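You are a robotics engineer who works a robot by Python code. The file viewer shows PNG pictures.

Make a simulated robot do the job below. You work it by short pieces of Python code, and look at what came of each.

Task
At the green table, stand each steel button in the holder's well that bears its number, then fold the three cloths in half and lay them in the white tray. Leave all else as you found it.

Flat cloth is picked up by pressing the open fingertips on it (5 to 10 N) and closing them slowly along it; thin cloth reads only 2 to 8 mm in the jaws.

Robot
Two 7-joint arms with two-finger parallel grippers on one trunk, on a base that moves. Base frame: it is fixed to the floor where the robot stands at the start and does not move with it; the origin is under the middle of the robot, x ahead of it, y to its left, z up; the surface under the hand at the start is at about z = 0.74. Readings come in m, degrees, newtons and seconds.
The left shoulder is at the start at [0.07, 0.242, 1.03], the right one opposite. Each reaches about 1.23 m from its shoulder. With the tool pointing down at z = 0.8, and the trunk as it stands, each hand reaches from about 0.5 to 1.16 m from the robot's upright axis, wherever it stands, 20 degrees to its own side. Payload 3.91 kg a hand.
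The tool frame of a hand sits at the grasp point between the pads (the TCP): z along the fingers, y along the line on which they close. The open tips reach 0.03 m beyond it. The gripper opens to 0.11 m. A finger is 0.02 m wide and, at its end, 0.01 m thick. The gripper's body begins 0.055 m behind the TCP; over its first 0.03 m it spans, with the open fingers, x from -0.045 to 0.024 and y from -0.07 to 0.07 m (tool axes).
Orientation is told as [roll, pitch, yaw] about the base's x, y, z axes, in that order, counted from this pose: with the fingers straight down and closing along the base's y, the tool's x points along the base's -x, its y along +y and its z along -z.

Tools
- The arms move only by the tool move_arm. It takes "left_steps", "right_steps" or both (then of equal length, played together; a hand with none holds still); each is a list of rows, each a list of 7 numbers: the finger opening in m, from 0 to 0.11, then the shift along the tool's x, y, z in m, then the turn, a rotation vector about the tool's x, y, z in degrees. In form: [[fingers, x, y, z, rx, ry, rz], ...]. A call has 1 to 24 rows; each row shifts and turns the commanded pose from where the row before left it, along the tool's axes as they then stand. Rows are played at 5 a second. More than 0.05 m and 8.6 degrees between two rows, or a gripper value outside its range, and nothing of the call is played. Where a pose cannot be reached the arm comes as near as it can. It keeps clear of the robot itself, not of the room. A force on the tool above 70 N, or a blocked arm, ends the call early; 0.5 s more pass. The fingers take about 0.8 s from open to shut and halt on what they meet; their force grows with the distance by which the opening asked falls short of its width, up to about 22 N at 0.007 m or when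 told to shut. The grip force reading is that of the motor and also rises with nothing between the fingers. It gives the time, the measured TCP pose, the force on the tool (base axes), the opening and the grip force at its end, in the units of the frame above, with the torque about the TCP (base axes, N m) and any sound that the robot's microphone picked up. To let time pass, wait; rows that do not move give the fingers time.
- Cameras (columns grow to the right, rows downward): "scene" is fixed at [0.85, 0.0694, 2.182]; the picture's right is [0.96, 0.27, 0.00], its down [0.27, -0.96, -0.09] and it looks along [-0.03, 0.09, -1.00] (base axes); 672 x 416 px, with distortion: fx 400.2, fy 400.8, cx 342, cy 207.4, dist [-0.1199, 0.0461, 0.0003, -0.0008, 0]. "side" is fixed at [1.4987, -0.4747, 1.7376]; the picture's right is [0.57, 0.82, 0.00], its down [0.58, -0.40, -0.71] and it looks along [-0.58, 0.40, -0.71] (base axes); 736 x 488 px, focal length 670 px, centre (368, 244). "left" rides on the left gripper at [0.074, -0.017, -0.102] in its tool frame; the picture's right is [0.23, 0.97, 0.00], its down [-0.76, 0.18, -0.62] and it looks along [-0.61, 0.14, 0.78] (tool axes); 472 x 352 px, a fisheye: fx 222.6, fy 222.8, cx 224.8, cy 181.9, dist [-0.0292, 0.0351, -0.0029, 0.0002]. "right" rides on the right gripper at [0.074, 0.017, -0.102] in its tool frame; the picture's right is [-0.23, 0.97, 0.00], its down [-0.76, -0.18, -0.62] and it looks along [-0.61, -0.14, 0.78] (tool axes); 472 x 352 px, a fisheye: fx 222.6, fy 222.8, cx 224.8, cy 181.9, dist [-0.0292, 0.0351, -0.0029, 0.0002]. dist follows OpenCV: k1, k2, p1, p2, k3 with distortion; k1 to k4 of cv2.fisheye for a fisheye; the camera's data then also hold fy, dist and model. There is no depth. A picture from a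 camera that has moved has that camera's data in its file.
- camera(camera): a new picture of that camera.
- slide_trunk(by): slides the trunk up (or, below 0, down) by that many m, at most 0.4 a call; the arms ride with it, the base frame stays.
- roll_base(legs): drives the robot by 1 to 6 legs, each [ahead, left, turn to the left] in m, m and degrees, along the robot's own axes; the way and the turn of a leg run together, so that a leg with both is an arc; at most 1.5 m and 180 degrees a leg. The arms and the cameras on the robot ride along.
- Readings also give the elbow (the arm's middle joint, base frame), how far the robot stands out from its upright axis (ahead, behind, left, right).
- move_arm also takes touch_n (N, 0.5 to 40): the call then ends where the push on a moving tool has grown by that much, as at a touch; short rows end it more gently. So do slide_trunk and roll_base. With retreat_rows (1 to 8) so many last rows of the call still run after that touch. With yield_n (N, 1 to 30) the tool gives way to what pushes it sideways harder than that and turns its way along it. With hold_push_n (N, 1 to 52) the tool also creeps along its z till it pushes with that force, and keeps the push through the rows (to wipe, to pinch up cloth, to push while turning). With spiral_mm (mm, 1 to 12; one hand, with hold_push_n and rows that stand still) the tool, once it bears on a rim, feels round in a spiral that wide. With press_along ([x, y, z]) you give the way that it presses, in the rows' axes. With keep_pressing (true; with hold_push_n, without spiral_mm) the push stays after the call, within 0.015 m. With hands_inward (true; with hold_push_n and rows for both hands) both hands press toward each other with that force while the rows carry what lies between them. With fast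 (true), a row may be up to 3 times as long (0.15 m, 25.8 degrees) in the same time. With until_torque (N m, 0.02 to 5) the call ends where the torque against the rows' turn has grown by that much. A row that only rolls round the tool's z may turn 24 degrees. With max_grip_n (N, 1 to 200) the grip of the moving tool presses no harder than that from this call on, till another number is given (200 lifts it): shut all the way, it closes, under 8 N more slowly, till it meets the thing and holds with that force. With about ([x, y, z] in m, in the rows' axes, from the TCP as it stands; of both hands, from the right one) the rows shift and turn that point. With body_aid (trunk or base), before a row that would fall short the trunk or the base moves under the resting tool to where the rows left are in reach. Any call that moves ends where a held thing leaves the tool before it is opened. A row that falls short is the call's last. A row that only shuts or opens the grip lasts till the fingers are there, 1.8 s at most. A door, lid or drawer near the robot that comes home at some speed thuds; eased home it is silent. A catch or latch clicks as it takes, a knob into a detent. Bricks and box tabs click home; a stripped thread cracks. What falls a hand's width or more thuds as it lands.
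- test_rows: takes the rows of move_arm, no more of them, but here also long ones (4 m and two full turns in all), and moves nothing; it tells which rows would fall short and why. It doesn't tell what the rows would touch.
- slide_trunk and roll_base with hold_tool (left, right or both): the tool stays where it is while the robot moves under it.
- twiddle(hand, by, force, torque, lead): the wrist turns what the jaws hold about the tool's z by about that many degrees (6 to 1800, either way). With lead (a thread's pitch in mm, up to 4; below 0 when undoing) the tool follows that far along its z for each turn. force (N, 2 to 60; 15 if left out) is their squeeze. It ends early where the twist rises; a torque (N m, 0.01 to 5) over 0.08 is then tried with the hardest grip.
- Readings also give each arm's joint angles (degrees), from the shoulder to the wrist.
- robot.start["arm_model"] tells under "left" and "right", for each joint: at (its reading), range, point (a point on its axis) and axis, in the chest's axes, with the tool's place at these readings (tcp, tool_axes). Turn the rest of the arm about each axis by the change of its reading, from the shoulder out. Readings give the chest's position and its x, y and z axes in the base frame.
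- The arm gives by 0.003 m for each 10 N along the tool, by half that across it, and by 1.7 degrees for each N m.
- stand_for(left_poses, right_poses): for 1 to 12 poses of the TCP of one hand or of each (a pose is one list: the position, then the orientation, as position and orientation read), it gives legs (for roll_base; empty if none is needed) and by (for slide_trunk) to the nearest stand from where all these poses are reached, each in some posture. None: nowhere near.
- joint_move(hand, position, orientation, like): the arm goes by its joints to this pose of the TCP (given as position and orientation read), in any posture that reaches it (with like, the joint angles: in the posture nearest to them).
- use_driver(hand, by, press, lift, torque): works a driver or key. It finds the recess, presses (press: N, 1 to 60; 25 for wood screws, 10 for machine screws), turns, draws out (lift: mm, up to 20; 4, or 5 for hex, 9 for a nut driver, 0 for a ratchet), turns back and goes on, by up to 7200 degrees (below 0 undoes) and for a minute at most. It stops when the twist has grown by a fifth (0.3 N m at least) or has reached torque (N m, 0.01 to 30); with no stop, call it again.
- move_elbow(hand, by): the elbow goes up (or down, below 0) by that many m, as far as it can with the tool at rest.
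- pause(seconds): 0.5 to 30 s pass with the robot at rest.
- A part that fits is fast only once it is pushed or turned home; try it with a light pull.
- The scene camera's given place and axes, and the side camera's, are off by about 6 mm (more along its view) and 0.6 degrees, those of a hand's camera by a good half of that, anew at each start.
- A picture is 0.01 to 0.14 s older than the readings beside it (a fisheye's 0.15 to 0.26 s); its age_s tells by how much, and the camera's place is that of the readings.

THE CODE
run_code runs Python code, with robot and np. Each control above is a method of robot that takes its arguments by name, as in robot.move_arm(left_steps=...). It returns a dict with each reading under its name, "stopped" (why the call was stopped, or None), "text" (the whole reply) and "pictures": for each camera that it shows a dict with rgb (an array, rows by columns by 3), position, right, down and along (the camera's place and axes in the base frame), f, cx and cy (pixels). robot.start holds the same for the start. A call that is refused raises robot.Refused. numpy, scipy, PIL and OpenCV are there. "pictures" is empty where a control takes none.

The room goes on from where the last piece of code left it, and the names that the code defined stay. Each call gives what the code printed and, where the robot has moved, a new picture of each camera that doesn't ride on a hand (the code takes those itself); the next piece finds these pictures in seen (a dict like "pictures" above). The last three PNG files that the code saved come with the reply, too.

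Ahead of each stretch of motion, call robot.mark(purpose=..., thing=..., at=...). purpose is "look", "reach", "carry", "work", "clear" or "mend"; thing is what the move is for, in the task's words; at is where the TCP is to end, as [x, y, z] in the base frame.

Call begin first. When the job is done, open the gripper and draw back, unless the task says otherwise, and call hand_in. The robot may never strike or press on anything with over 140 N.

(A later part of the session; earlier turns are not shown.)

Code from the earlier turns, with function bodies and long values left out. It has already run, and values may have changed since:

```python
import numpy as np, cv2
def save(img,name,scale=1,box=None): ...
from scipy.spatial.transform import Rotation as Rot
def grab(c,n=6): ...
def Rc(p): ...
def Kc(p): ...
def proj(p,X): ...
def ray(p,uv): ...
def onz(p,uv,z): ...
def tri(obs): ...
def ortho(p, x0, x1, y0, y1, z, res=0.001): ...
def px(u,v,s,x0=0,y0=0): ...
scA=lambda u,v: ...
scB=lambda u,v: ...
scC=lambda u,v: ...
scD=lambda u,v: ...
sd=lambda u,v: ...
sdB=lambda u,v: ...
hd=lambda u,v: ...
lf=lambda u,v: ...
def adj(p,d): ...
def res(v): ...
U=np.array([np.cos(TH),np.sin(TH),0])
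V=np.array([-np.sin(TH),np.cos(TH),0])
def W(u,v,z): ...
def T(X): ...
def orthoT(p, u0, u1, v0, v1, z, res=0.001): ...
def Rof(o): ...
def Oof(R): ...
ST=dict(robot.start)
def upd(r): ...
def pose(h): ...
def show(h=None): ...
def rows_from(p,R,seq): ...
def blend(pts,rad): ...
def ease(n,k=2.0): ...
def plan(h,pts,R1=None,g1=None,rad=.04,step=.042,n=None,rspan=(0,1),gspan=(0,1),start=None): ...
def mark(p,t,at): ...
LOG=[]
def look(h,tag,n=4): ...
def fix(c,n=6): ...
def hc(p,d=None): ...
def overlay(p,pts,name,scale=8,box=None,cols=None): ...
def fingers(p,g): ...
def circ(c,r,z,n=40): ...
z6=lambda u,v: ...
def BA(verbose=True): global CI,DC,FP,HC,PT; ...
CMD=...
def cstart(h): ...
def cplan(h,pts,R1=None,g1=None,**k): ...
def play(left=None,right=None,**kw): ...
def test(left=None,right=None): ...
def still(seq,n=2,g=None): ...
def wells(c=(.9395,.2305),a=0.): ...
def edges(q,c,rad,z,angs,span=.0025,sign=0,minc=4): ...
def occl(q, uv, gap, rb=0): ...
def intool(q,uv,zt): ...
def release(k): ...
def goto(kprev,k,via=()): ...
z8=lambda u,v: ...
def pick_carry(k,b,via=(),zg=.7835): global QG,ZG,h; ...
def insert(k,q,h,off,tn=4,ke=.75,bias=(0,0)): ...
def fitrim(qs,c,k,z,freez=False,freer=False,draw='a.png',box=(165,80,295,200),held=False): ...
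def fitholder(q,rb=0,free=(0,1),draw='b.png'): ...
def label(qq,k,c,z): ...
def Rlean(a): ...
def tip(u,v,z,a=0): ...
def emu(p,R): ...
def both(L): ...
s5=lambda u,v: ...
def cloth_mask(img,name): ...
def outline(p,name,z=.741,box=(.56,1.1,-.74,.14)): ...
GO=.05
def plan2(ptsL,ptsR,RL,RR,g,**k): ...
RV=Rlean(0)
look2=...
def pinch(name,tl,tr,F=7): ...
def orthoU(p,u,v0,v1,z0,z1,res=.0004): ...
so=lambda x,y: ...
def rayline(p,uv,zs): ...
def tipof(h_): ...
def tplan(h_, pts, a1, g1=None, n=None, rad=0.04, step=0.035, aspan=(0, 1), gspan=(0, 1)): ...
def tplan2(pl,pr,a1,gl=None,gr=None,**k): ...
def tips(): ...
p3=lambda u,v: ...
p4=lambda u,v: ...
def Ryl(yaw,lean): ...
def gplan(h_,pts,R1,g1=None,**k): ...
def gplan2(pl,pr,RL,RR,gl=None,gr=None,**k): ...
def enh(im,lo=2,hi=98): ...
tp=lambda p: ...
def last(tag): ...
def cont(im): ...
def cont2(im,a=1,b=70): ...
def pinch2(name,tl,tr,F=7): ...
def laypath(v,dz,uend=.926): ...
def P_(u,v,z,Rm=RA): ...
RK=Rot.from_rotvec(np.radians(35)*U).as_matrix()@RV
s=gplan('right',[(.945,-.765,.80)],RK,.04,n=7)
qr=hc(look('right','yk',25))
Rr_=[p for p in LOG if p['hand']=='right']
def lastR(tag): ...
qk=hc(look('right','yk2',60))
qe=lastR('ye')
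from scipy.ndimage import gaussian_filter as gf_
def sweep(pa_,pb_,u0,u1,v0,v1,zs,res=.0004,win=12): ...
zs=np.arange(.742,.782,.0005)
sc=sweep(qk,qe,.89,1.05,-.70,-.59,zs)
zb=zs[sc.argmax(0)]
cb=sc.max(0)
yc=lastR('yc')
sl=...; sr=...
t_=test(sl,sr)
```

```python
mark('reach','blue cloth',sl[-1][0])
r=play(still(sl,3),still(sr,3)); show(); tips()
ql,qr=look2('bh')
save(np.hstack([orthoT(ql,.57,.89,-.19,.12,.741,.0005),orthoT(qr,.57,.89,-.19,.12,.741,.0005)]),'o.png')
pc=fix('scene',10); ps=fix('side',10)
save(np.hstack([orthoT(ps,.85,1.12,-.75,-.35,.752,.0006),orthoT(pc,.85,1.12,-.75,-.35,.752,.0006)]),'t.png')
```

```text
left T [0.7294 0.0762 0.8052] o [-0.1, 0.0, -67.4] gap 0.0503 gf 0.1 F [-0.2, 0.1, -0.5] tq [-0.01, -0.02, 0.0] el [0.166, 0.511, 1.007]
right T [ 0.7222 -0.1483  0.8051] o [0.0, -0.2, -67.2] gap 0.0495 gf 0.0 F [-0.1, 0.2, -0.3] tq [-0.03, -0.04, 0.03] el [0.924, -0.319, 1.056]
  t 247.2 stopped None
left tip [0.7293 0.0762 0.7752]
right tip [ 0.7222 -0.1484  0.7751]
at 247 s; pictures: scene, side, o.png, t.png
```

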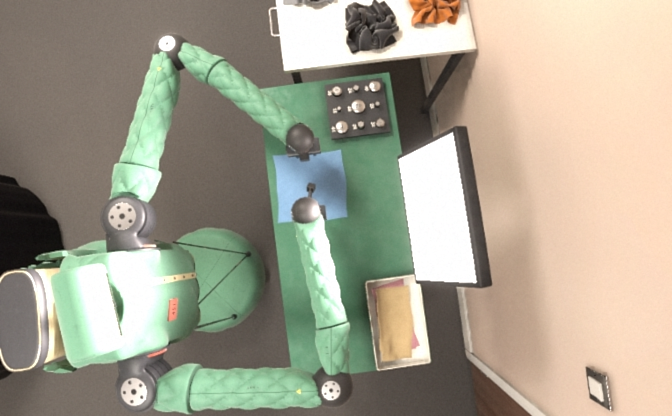

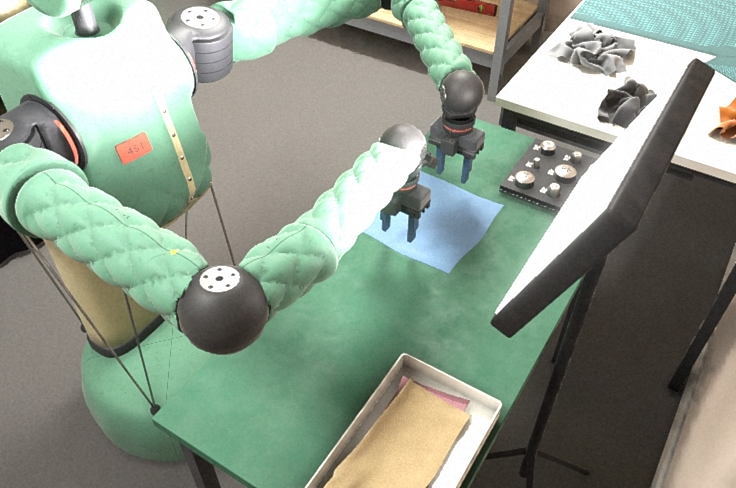

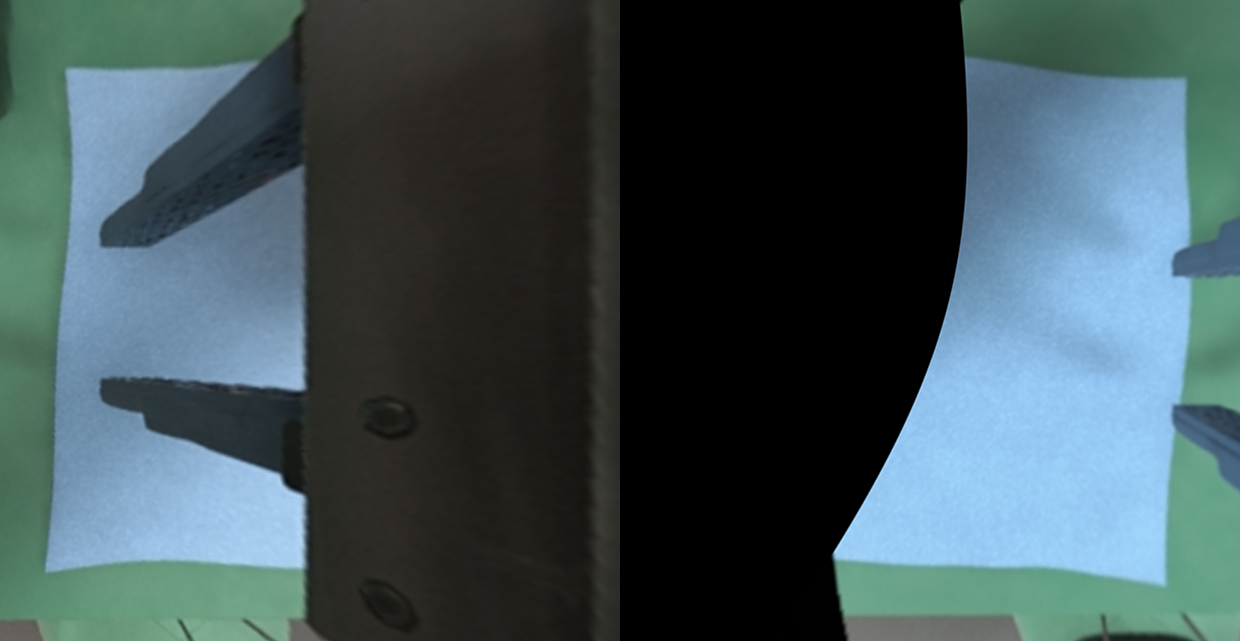

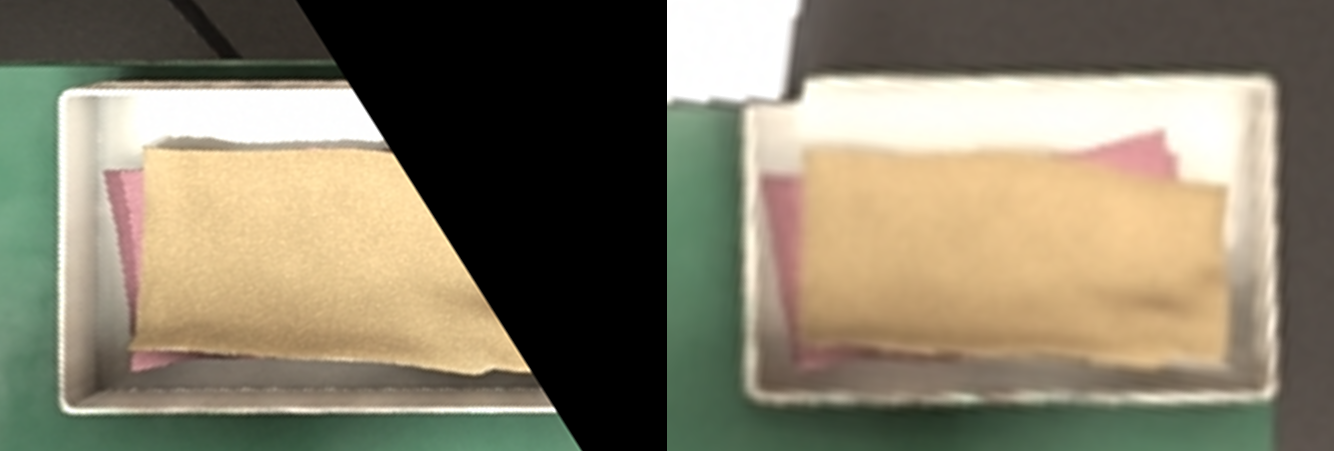

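```python
tl,tr=(.7302,.0745),(.7231,-.1484)
mark('reach','blue cloth',W(*tl,.771))
base_={h_:(np.array(ST[h_+'_ft_force']),np.array(ST[h_+'_torque'])) for h_ in('left','right')}
sq={}
for h_,t in(('left',tl),('right',tr)):
    e=CMD[h_][0]-pose(h_)[0]
    sq[h_]=cplan(h_,[W(*t,.7745)+e*.75],RV,GO,n=3)
play(sq['left'],sq['right']); show()
CB={h_:CMD[h_] for h_ in('left','right')}
mark('work','blue cloth',W(*tl,.771))
r=play([CMD['left']+(GO,)]*5,[CMD['right']+(GO,)]*5,hold_push_n=8,keep_pressing=True); show()
for h_ in('left','right'):
    F_=np.array(ST[h_+'_ft_force'])-base_[h_][0]; t_=np.array(ST[h_+'_torque'])-base_[h_][1]
    print(h_,'Fu %.2f Fz %.2f tauV %.3f  near-far %.1f N'%(F_@U,F_[2],t_@V,(t_@V+.03*(F_@U))/.03))
```

```text
left T [0.7294 0.0747 0.7732] o [-0.1, -0.1, -67.4] gap 0.0503 gf 0.0 F [0.2, 0.9, -0.3] tq [-0.12, 0.03, -0.01] el [0.168, 0.511, 0.999]
right T [ 0.7223 -0.1483  0.7738] o [0.0, -0.1, -67.2] gap 0.0495 gf 0.0 F [-0.4, 0.1, -0.3] tq [0.0, -0.06, 0.01] el [0.924, -0.317, 1.038]
  t 248.1 stopped None
left T [0.73   0.0745 0.7715] o [0.0, 0.0, -67.4] gap 0.0503 gf 0.0 F [0.9, 1.3, 9.7] tq [-0.04, 0.08, -0.01] el [0.169, 0.511, 0.998]
right T [ 0.7226 -0.1485  0.7718] o [0.0, -0.1, -67.2] gap 0.0494 gf 0.2 F [0.6, 0.2, 9.0] tq [-0.03, -0.03, 0.02] el [0.924, -0.317, 1.036]
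  t 249.3 stopped None
left Fu 1.48 Fz 10.20 tauV 0.104  near-far 4.9 N
right Fu 0.65 Fz 9.30 tauV 0.009  near-far 1.0 N
at 249 s; pictures: scene, side
```

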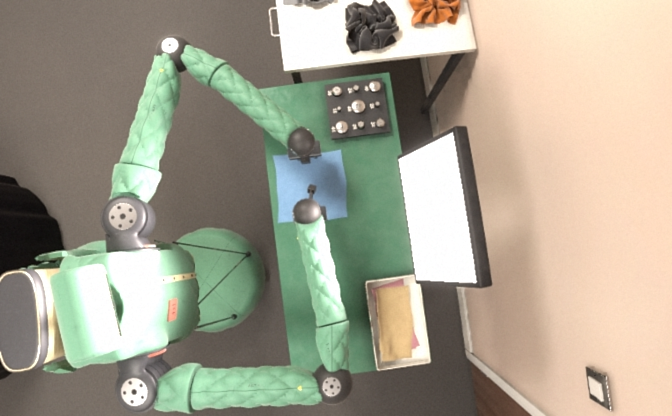

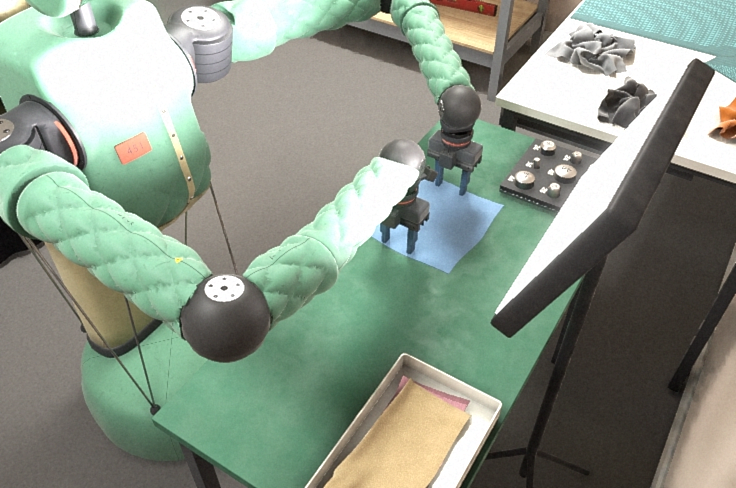

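```python
gs=[.043,.036,.029,.022,.014,0.,0.]
r=play([CMD['left']+(g,) for g in gs],[CMD['right']+(g,) for g in gs],hold_push_n=8); show()
ql,qr=look2('bp')
save(np.hstack([ql['rgb'],qr['rgb']]),'h.png',2)
save(np.hstack([orthoT(ql,.57,.89,-.19,.12,.741,.0005),orthoT(qr,.57,.89,-.19,.12,.741,.0005)]),'o.png')
```

```text
left T [0.7304 0.074  0.7715] o [0.0, -0.2, -67.5] gap 0.0024 gf 22.1 F [4.6, -1.1, 8.3] tq [-0.13, -0.09, -0.02] el [0.169, 0.511, 0.997]
right T [ 0.7224 -0.1478  0.7719] o [0.0, -0.2, -67.1] gap 0.0088 gf 22.0 F [0.2, -0.1, 8.0] tq [0.01, -0.02, 0.08] el [0.924, -0.316, 1.036]
  t 252.6 stopped None
at 253 s; pictures: scene, side, h.png, o.png
```

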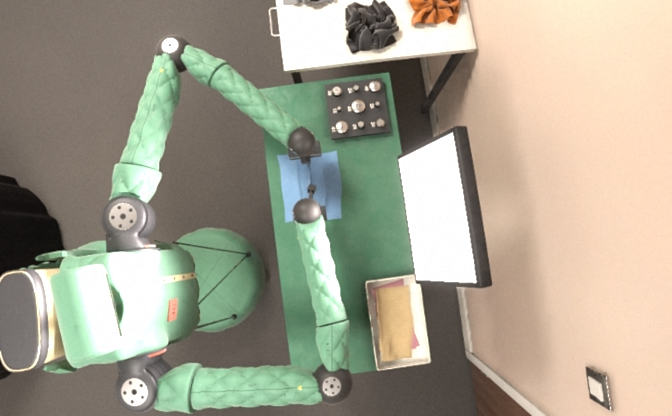

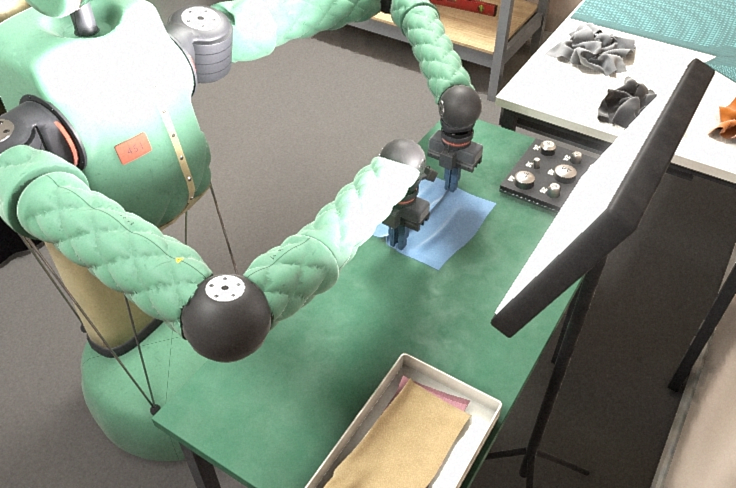

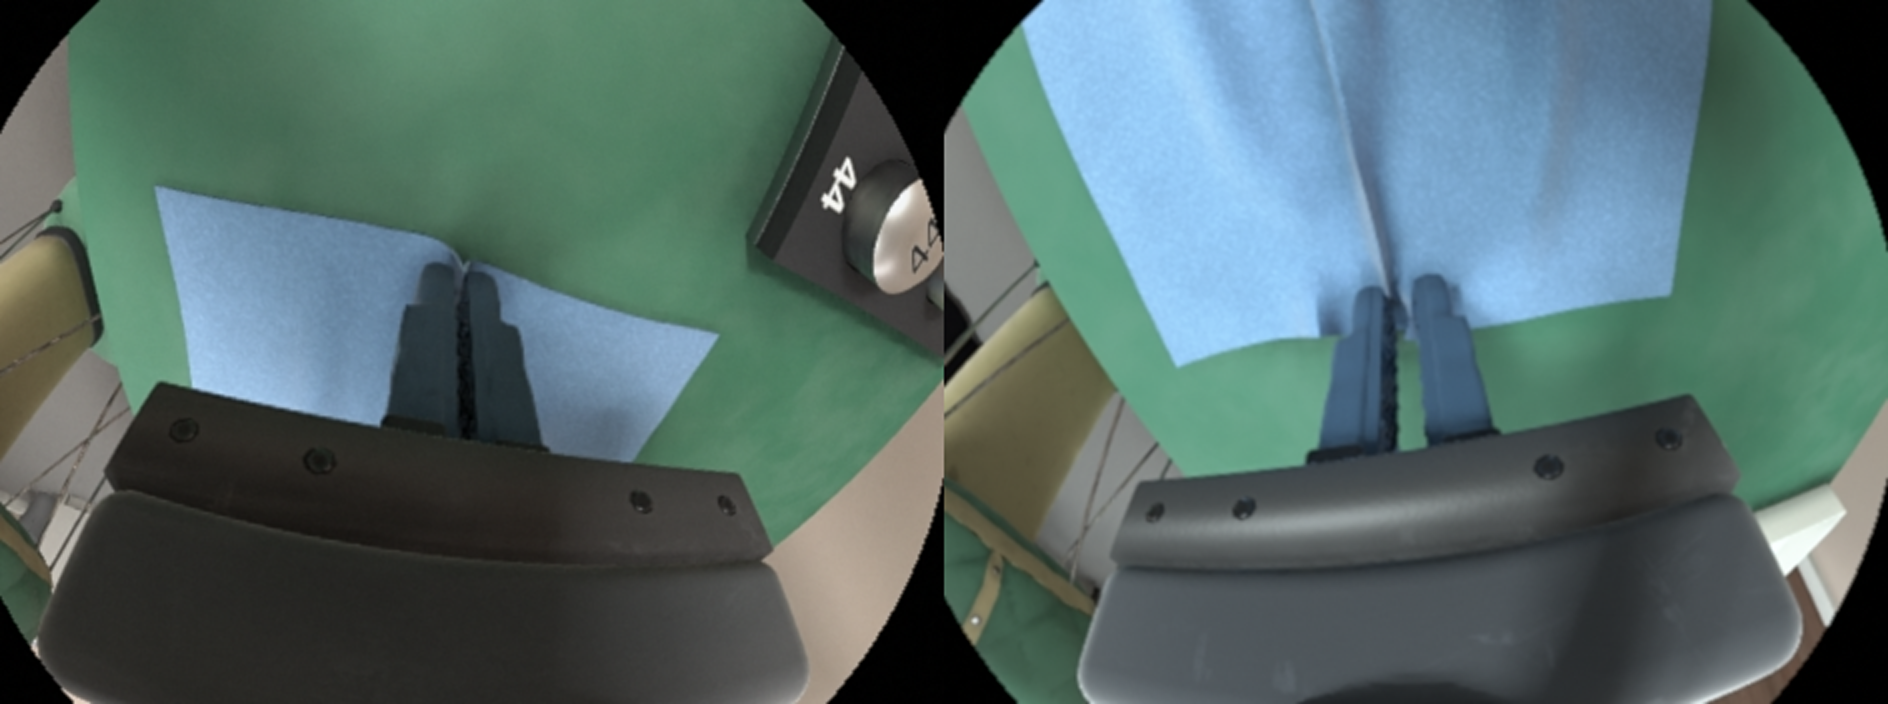

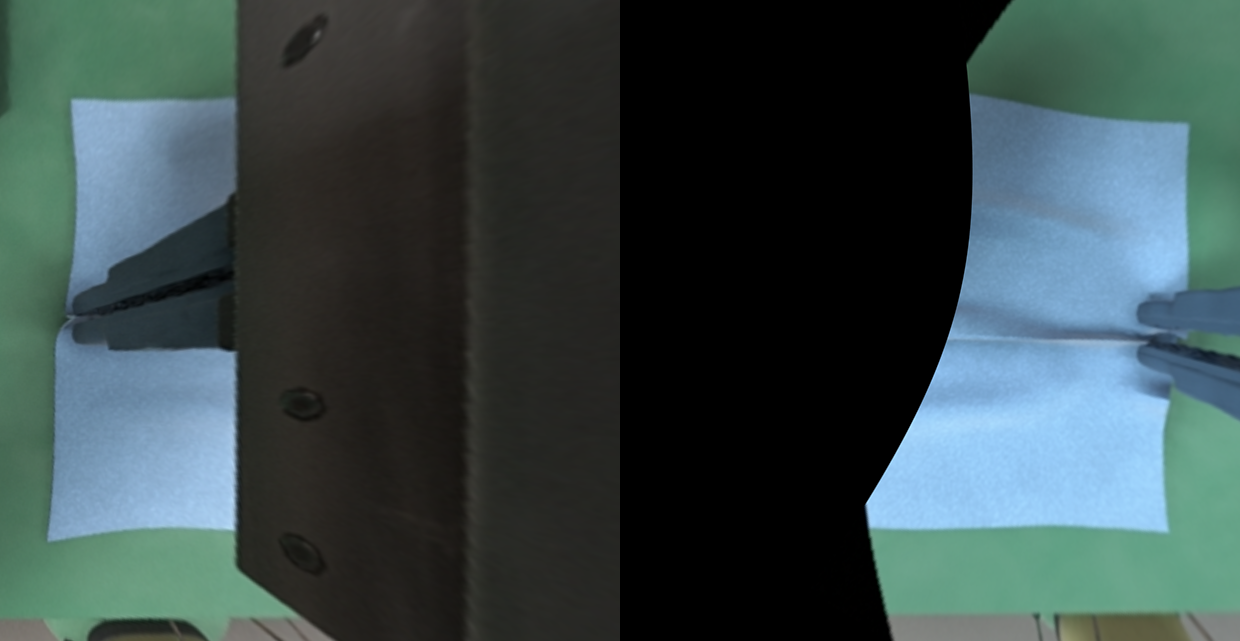

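```python
mark('work','blue cloth',W(.73,.074,.94))
sl,sr=tplan2([(.7304,.074,.764)],[(.7228,-.1478,.764)],0,0.,0.,n=4)
r=play(still(sl,2),still(sr,2)); show()
ql,qr=look2('bq')
save(np.hstack([ql['rgb'],qr['rgb']]),'h.png',2)
ps=fix('side',10); save(enh(ps['rgb'][160:290,350:510]),'s.png',6)
```

```text
left T [0.7296 0.0751 0.7905] o [-0.2, -0.2, -67.4] gap 0.0024 gf 22.2 F [1.2, -2.3, -0.6] tq [-0.07, 0.03, -0.01] el [0.167, 0.511, 1.001]
right T [ 0.7228 -0.1477  0.7909] o [-0.1, 0.4, -67.6] gap 0.0029 gf 10.5 F [-1.0, 2.1, -0.5] tq [0.1, -0.01, 0.03] el [0.925, -0.32, 1.045]
  t 253.9 stopped None
at 254 s; pictures: scene, side, h.png, s.png
```

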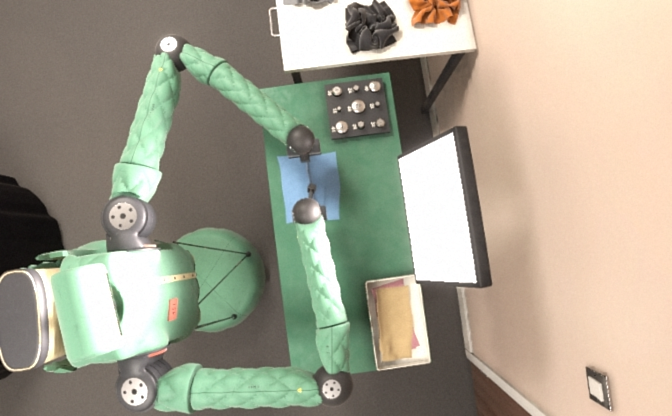

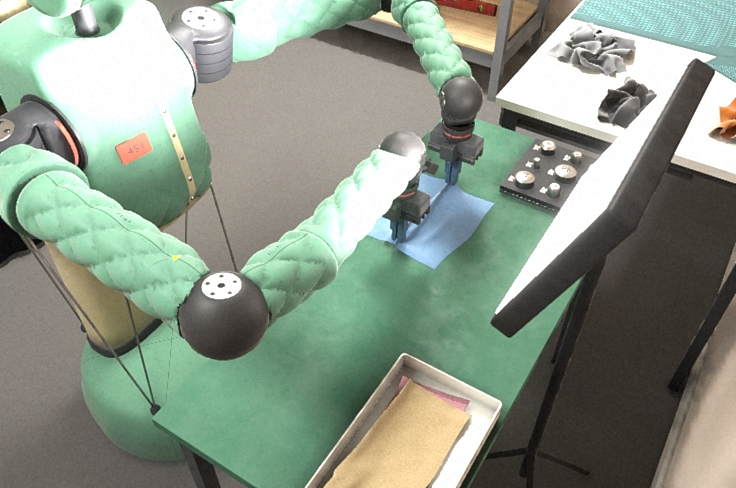

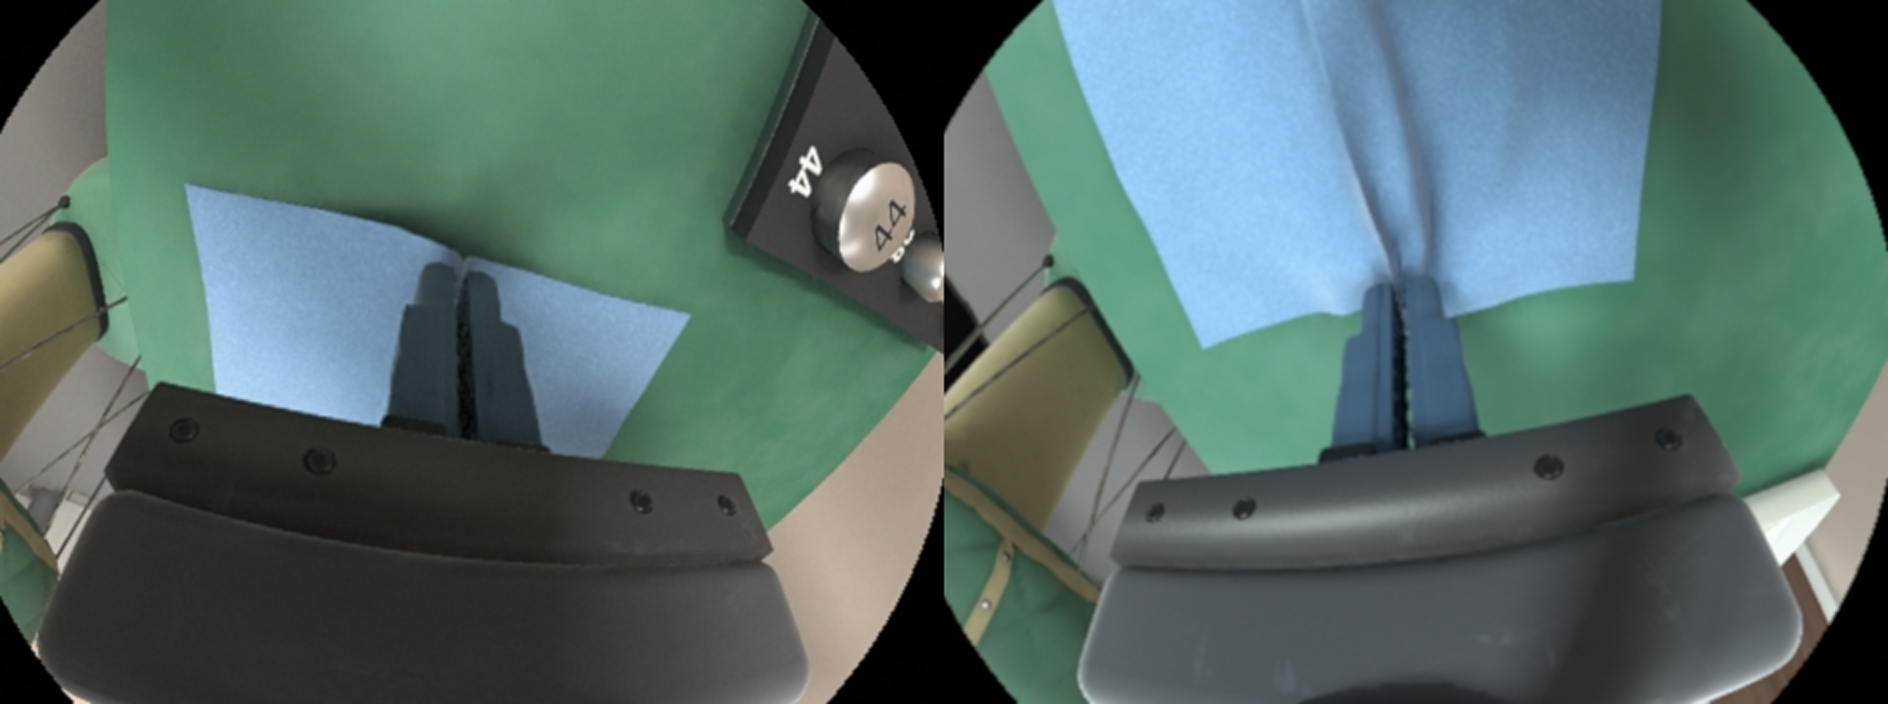

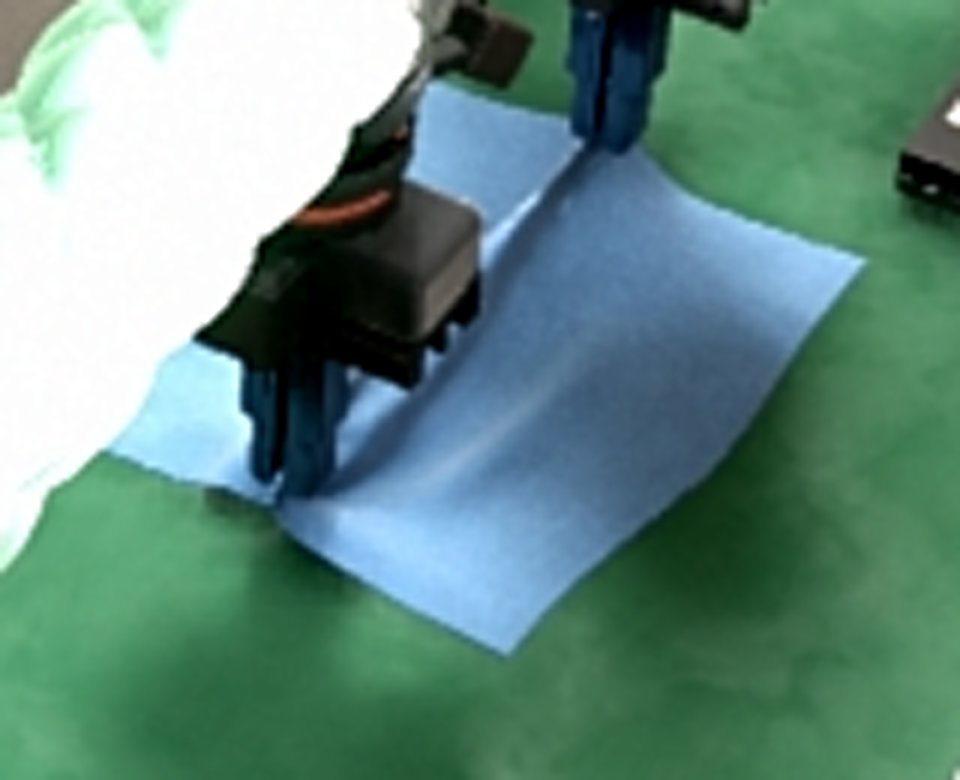

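```python
qr=hc(look('right','bq2',20))
for nm,q,pts in(('L',ql,[(186/2,184/2),(690/2,315/2)]),('R',qr,[((1203-944)/2,349/2),((1634-944)/2,281/2)])):
    print(nm,[T(onz(q,p_,.741)).round(4).tolist() for p_ in pts])
save(enh(qr['rgb'][80:190,170:290]),'r.png',8)
ps=fix('side',30); save(enh(ps['rgb'][215:260,375:425]),'s.png',18)
```

```text
L [[[0.6207, 0.0916, 0.741]], [[0.8361, 0.0817, 0.741]]]
R [[[0.6278, -0.1588, 0.741]], [[0.8212, -0.1678, 0.741]]]
at 254 s; pictures: r.png, s.png
```

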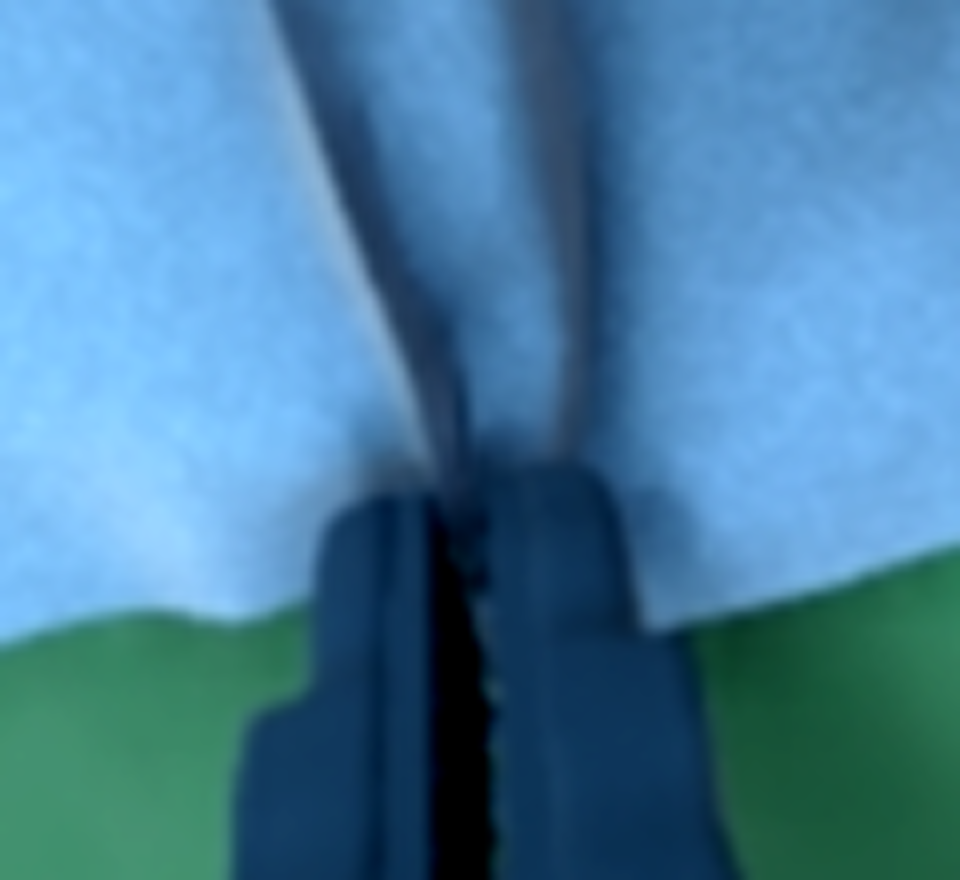

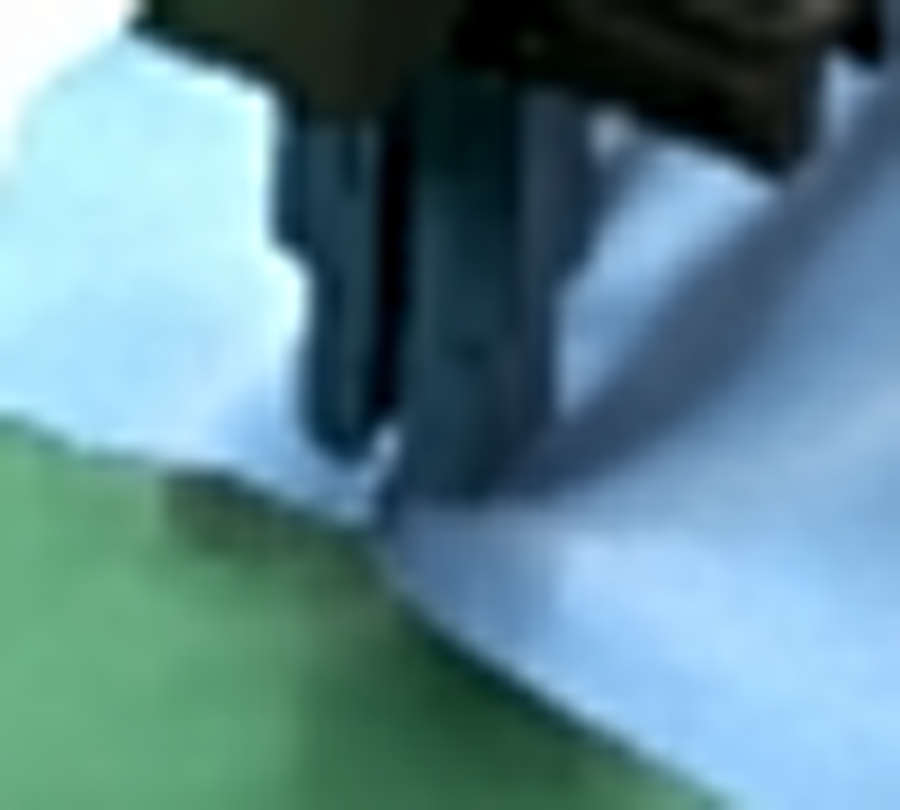

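```python
sl,sr=tplan2([(.7304,.072,.79),(.7304,.0715,.908)],[(.7228,-.1468,.79),(.7228,-.1468,.908)],0,0.,0.,n=8)
r=play(still(sl,3),still(sr,3)); show(); tips()
ps=fix('side',10)
save(enh(ps['rgb'][110:270,350:520]),'s.png',6)
ql,qr=look2('bl')
save(np.hstack([ql['rgb'],qr['rgb']]),'h.png',2)
```

```text
left T [0.7302 0.0724 0.9346] o [-0.2, -0.1, -67.4] gap 0.0024 gf 21.5 F [0.1, -0.2, -0.7] tq [-0.03, 0.01, -0.01] el [0.181, 0.513, 1.032]
right T [ 0.7232 -0.1477  0.935 ] o [-0.2, 0.3, -67.6] gap 0.0029 gf 10.4 F [-0.2, 0.2, -0.7] tq [0.02, -0.02, 0.03] el [0.919, -0.326, 1.12]
  t 256.2 stopped None
left tip [0.7301 0.0723 0.9046]
right tip [ 0.7231 -0.1475  0.905 ]
at 257 s; pictures: scene, side, s.png, h.png
```

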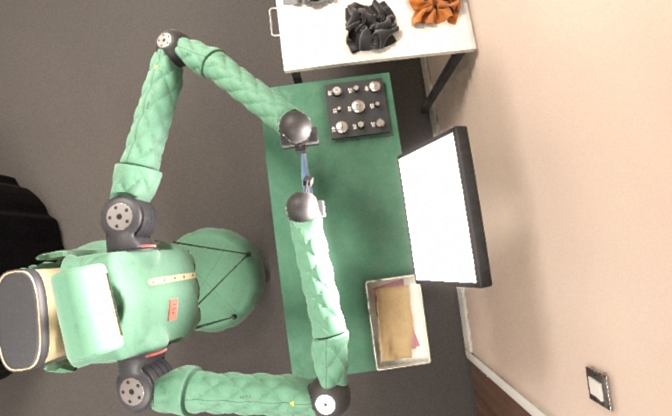

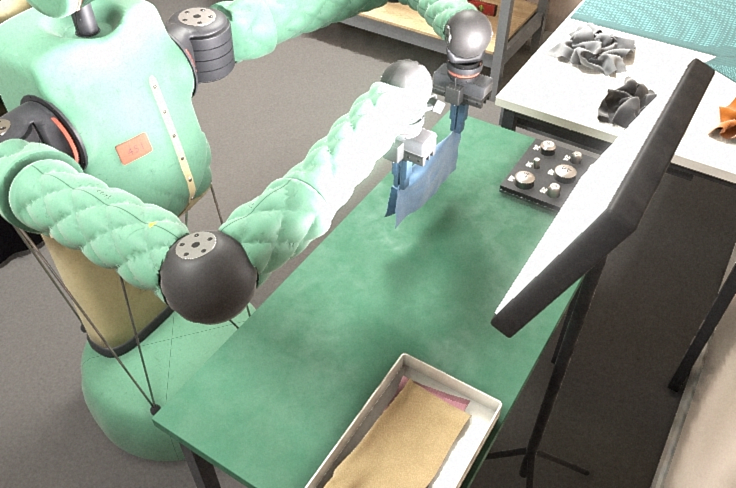

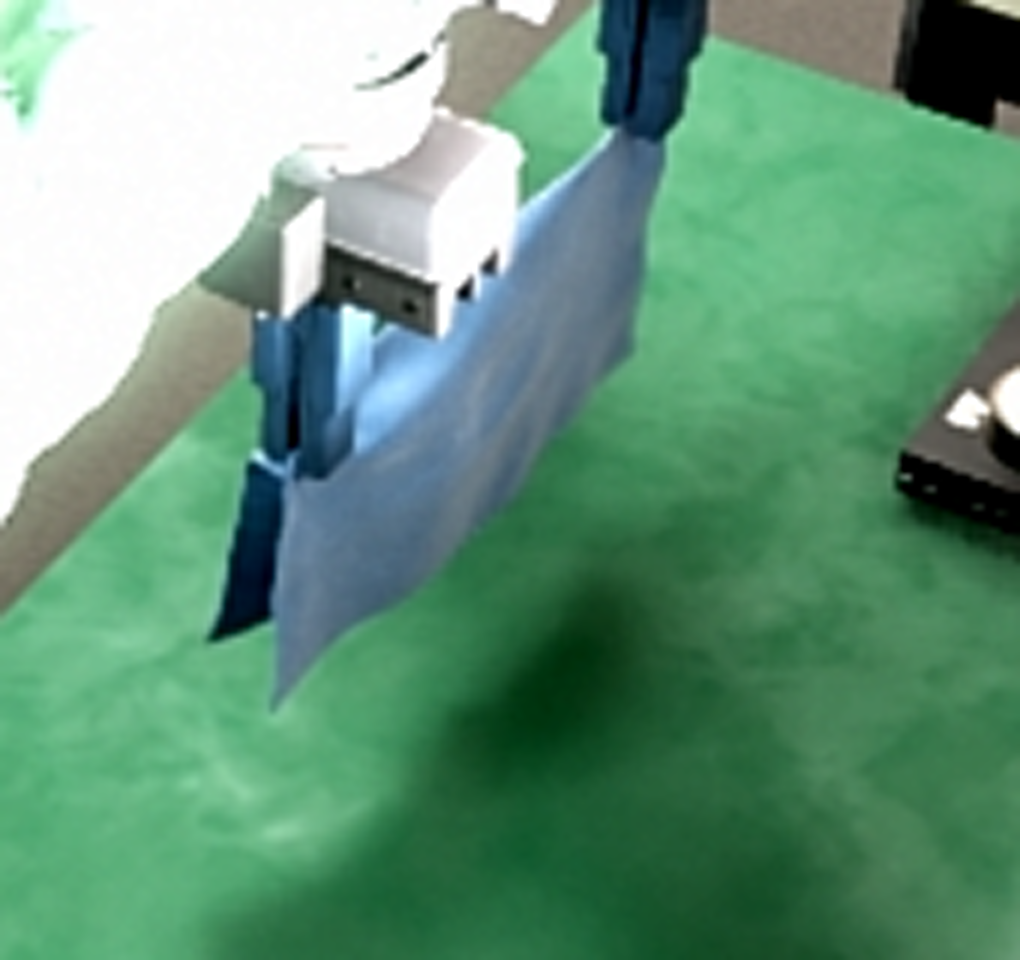

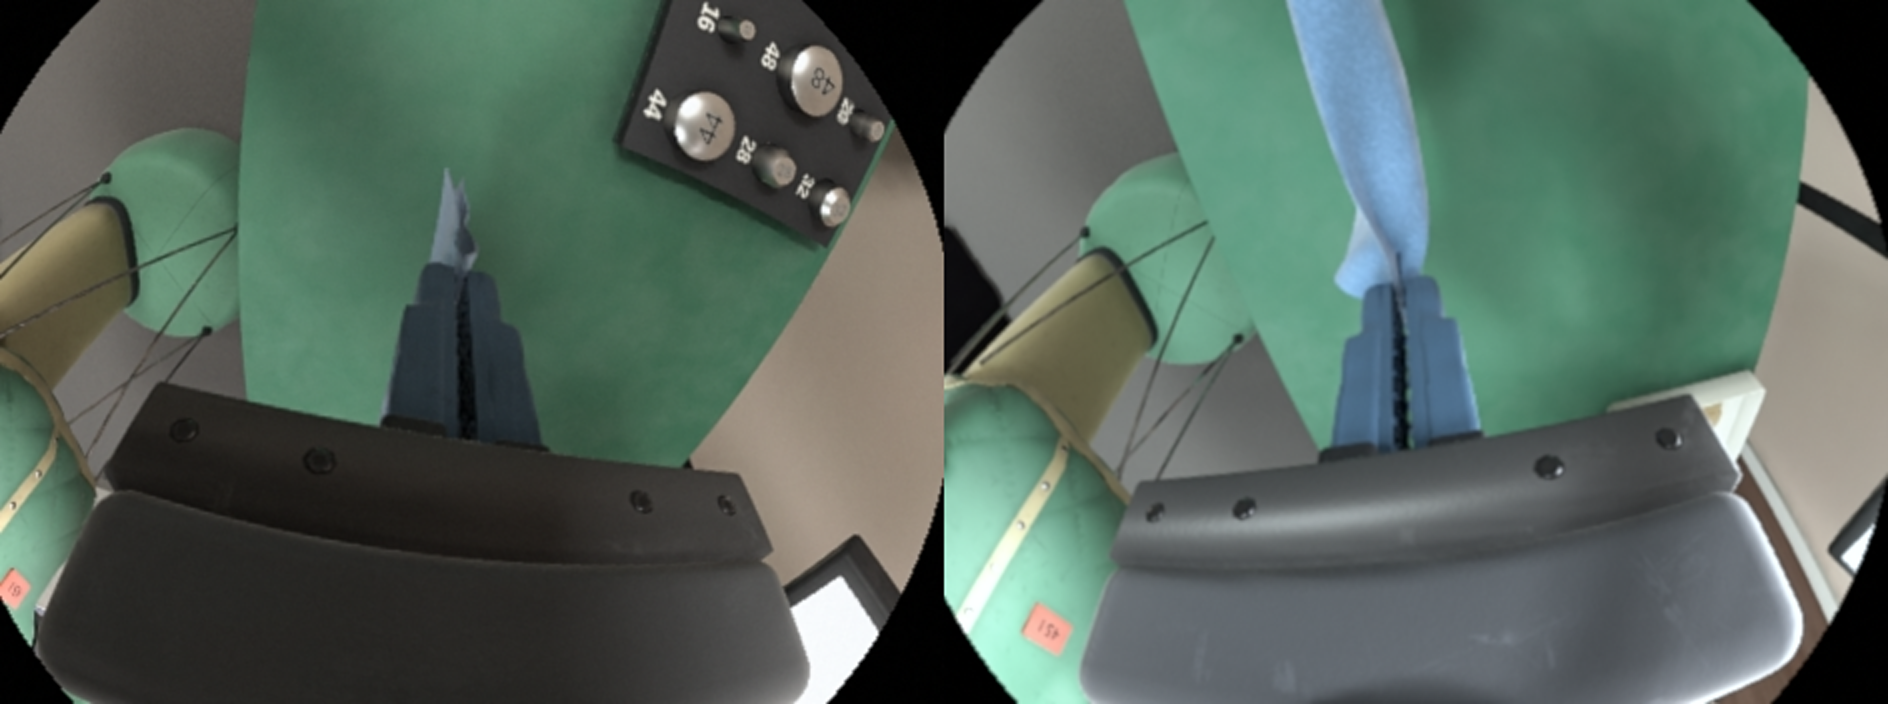

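```python
def onv(p_,uv,v_):
    a_=T(onz(p_,uv,.7))[0]; b_=T(onz(p_,uv,.9))[0]; f_=(v_-a_[1])/(b_[1]-a_[1]); return (a_+f_*(b_-a_)).round(3)
for v_ in(-.16,-.17): print(onv(ps,(384.7,216.8),v_),onv(ps,(395.3,228.7),v_))
VL3,VR3=-.4495,-.6675
sl,sr=gplan2([(.77,-.36,.912),(.89,VL3,.912),(1.0,VL3,.902),(1.044,VL3,.886)],
             [(.768,-.578,.912),(.89,VR3,.910),(1.0,VR3,.896),(1.044,VR3,.876)],Rlean(28),Rlean(28),0.,0.,rad=.06,rspan=(.5,.92),n=22)
tl_=np.array([a_[0]+.03*a_[1][:,2] for a_ in sl]); tr_=np.array([a_[0]+.03*a_[1][:,2] for a_ in sr])
print(np.linalg.norm(tl_-tr_,axis=1).round(4)); print(np.linalg.norm(np.diff(tl_,axis=0),axis=1).max())
print([ (round(float(T(t)[0]),3),round(float(T(t)[1]),3),round(float(np.degrees(np.arccos(-a_[1][2,2]))))) for t,a_ in zip(tl_,sl)][-10:])
print(test(sl,sr))
```

```text
[ 0.695 -0.16   0.817] [ 0.721 -0.16   0.796]
[ 0.701 -0.17   0.827] [ 0.727 -0.17   0.807]
[0.2185 0.2186 0.2187 0.2188 0.2189 0.2191 0.2192 0.2193 0.2195 0.2196
 0.2197 0.2198 0.2195 0.2191 0.2188 0.2186 0.2183 0.2181 0.2181 0.2181
 0.2182 0.2182]
0.03608730997451862
[(0.784, -0.36, 7), (0.808, -0.387, 10), (0.836, -0.409, 13), (0.866, -0.429, 17), (0.899, -0.443, 20), (0.935, -0.449, 23), (0.971, -0.45, 26), (1.006, -0.45, 28), (1.034, -0.45, 28), (1.044, -0.45, 28)]
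every row is in reach
at 257 s; pictures: scene, side
```

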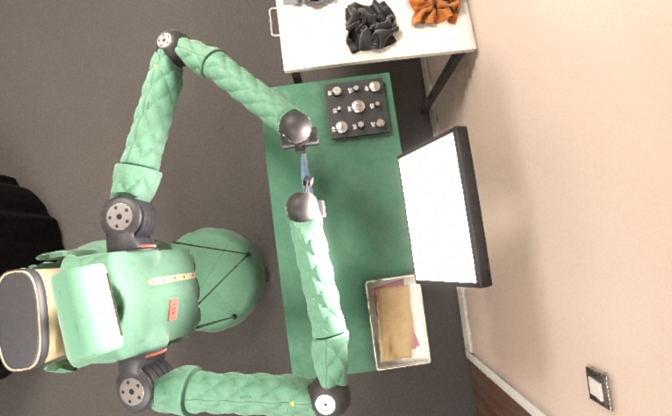

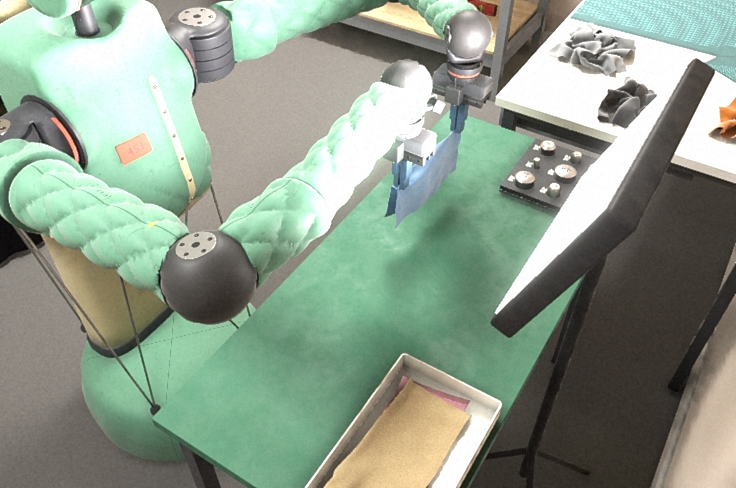

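```python
def follow(sl,sr,d=.218):
    out=[]
    for (pl_,Rl_,_),(pr_,Rr2,g_) in zip(sl,sr):
        a_=pl_+.03*Rl_[:,2]; b_=pr_+.03*Rr2[:,2]; e_=T(b_-a_)
        dv_=-np.sqrt(d*d-e_[0]**2-e_[2]**2)-e_[1]
        out.append((pr_+dv_*V,Rr2,g_))
    return out
sl,sr=gplan2([(.765,-.38,.90),(.80,VL3,.884),(.852,VL3,.872)],
             [(.763,-.598,.895),(.80,VR3,.876),(.852,VR3,.863)],RV,RV,0.,0.,rad=.06,n=19)
sr=follow(sl,sr)
print([T(a_[0]+.03*a_[1][:,2]).round(3).tolist() for a_ in sr[-6:]])
t_=test(sl,sr); print(t_)
mark('carry','blue cloth',W(1.018,VL3,.79))
r=play(still(sl,3),still(sr,3)); show(); tips()
ps=fix('side',10); save(ps['rgb'][280:488,270:530],'s.png',4)
ql,qr=look2('bc')
save(np.hstack([ql['rgb'],qr['rgb']]),'h.png',2)
```

```text
[[0.765, -0.584, 0.894], [0.774, -0.616, 0.889], [0.79, -0.645, 0.882], [0.817, -0.663, 0.872], [0.842, -0.667, 0.865], [0.852, -0.667, 0.863]]
every row is in reach
left T [ 0.8545 -0.4485  0.8969] o [-0.2, 0.0, -67.4] gap 0.0024 gf 21.8 F [0.4, -0.3, -0.4] tq [-0.05, 0.04, -0.01] el [0.645, 0.304, 1.027]
right T [ 0.8502 -0.6686  0.8874] o [-0.1, 0.0, -67.6] gap 0.0029 gf 10.3 F [-0.5, 0.3, -0.2] tq [0.05, -0.03, 0.02] el [0.863, -0.763, 1.063]
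  t 262.6 stopped None
left tip [ 0.8544 -0.4485  0.8669]
right tip [ 0.8501 -0.6686  0.8574]
at 263 s; pictures: scene, side, s.png, h.png
```

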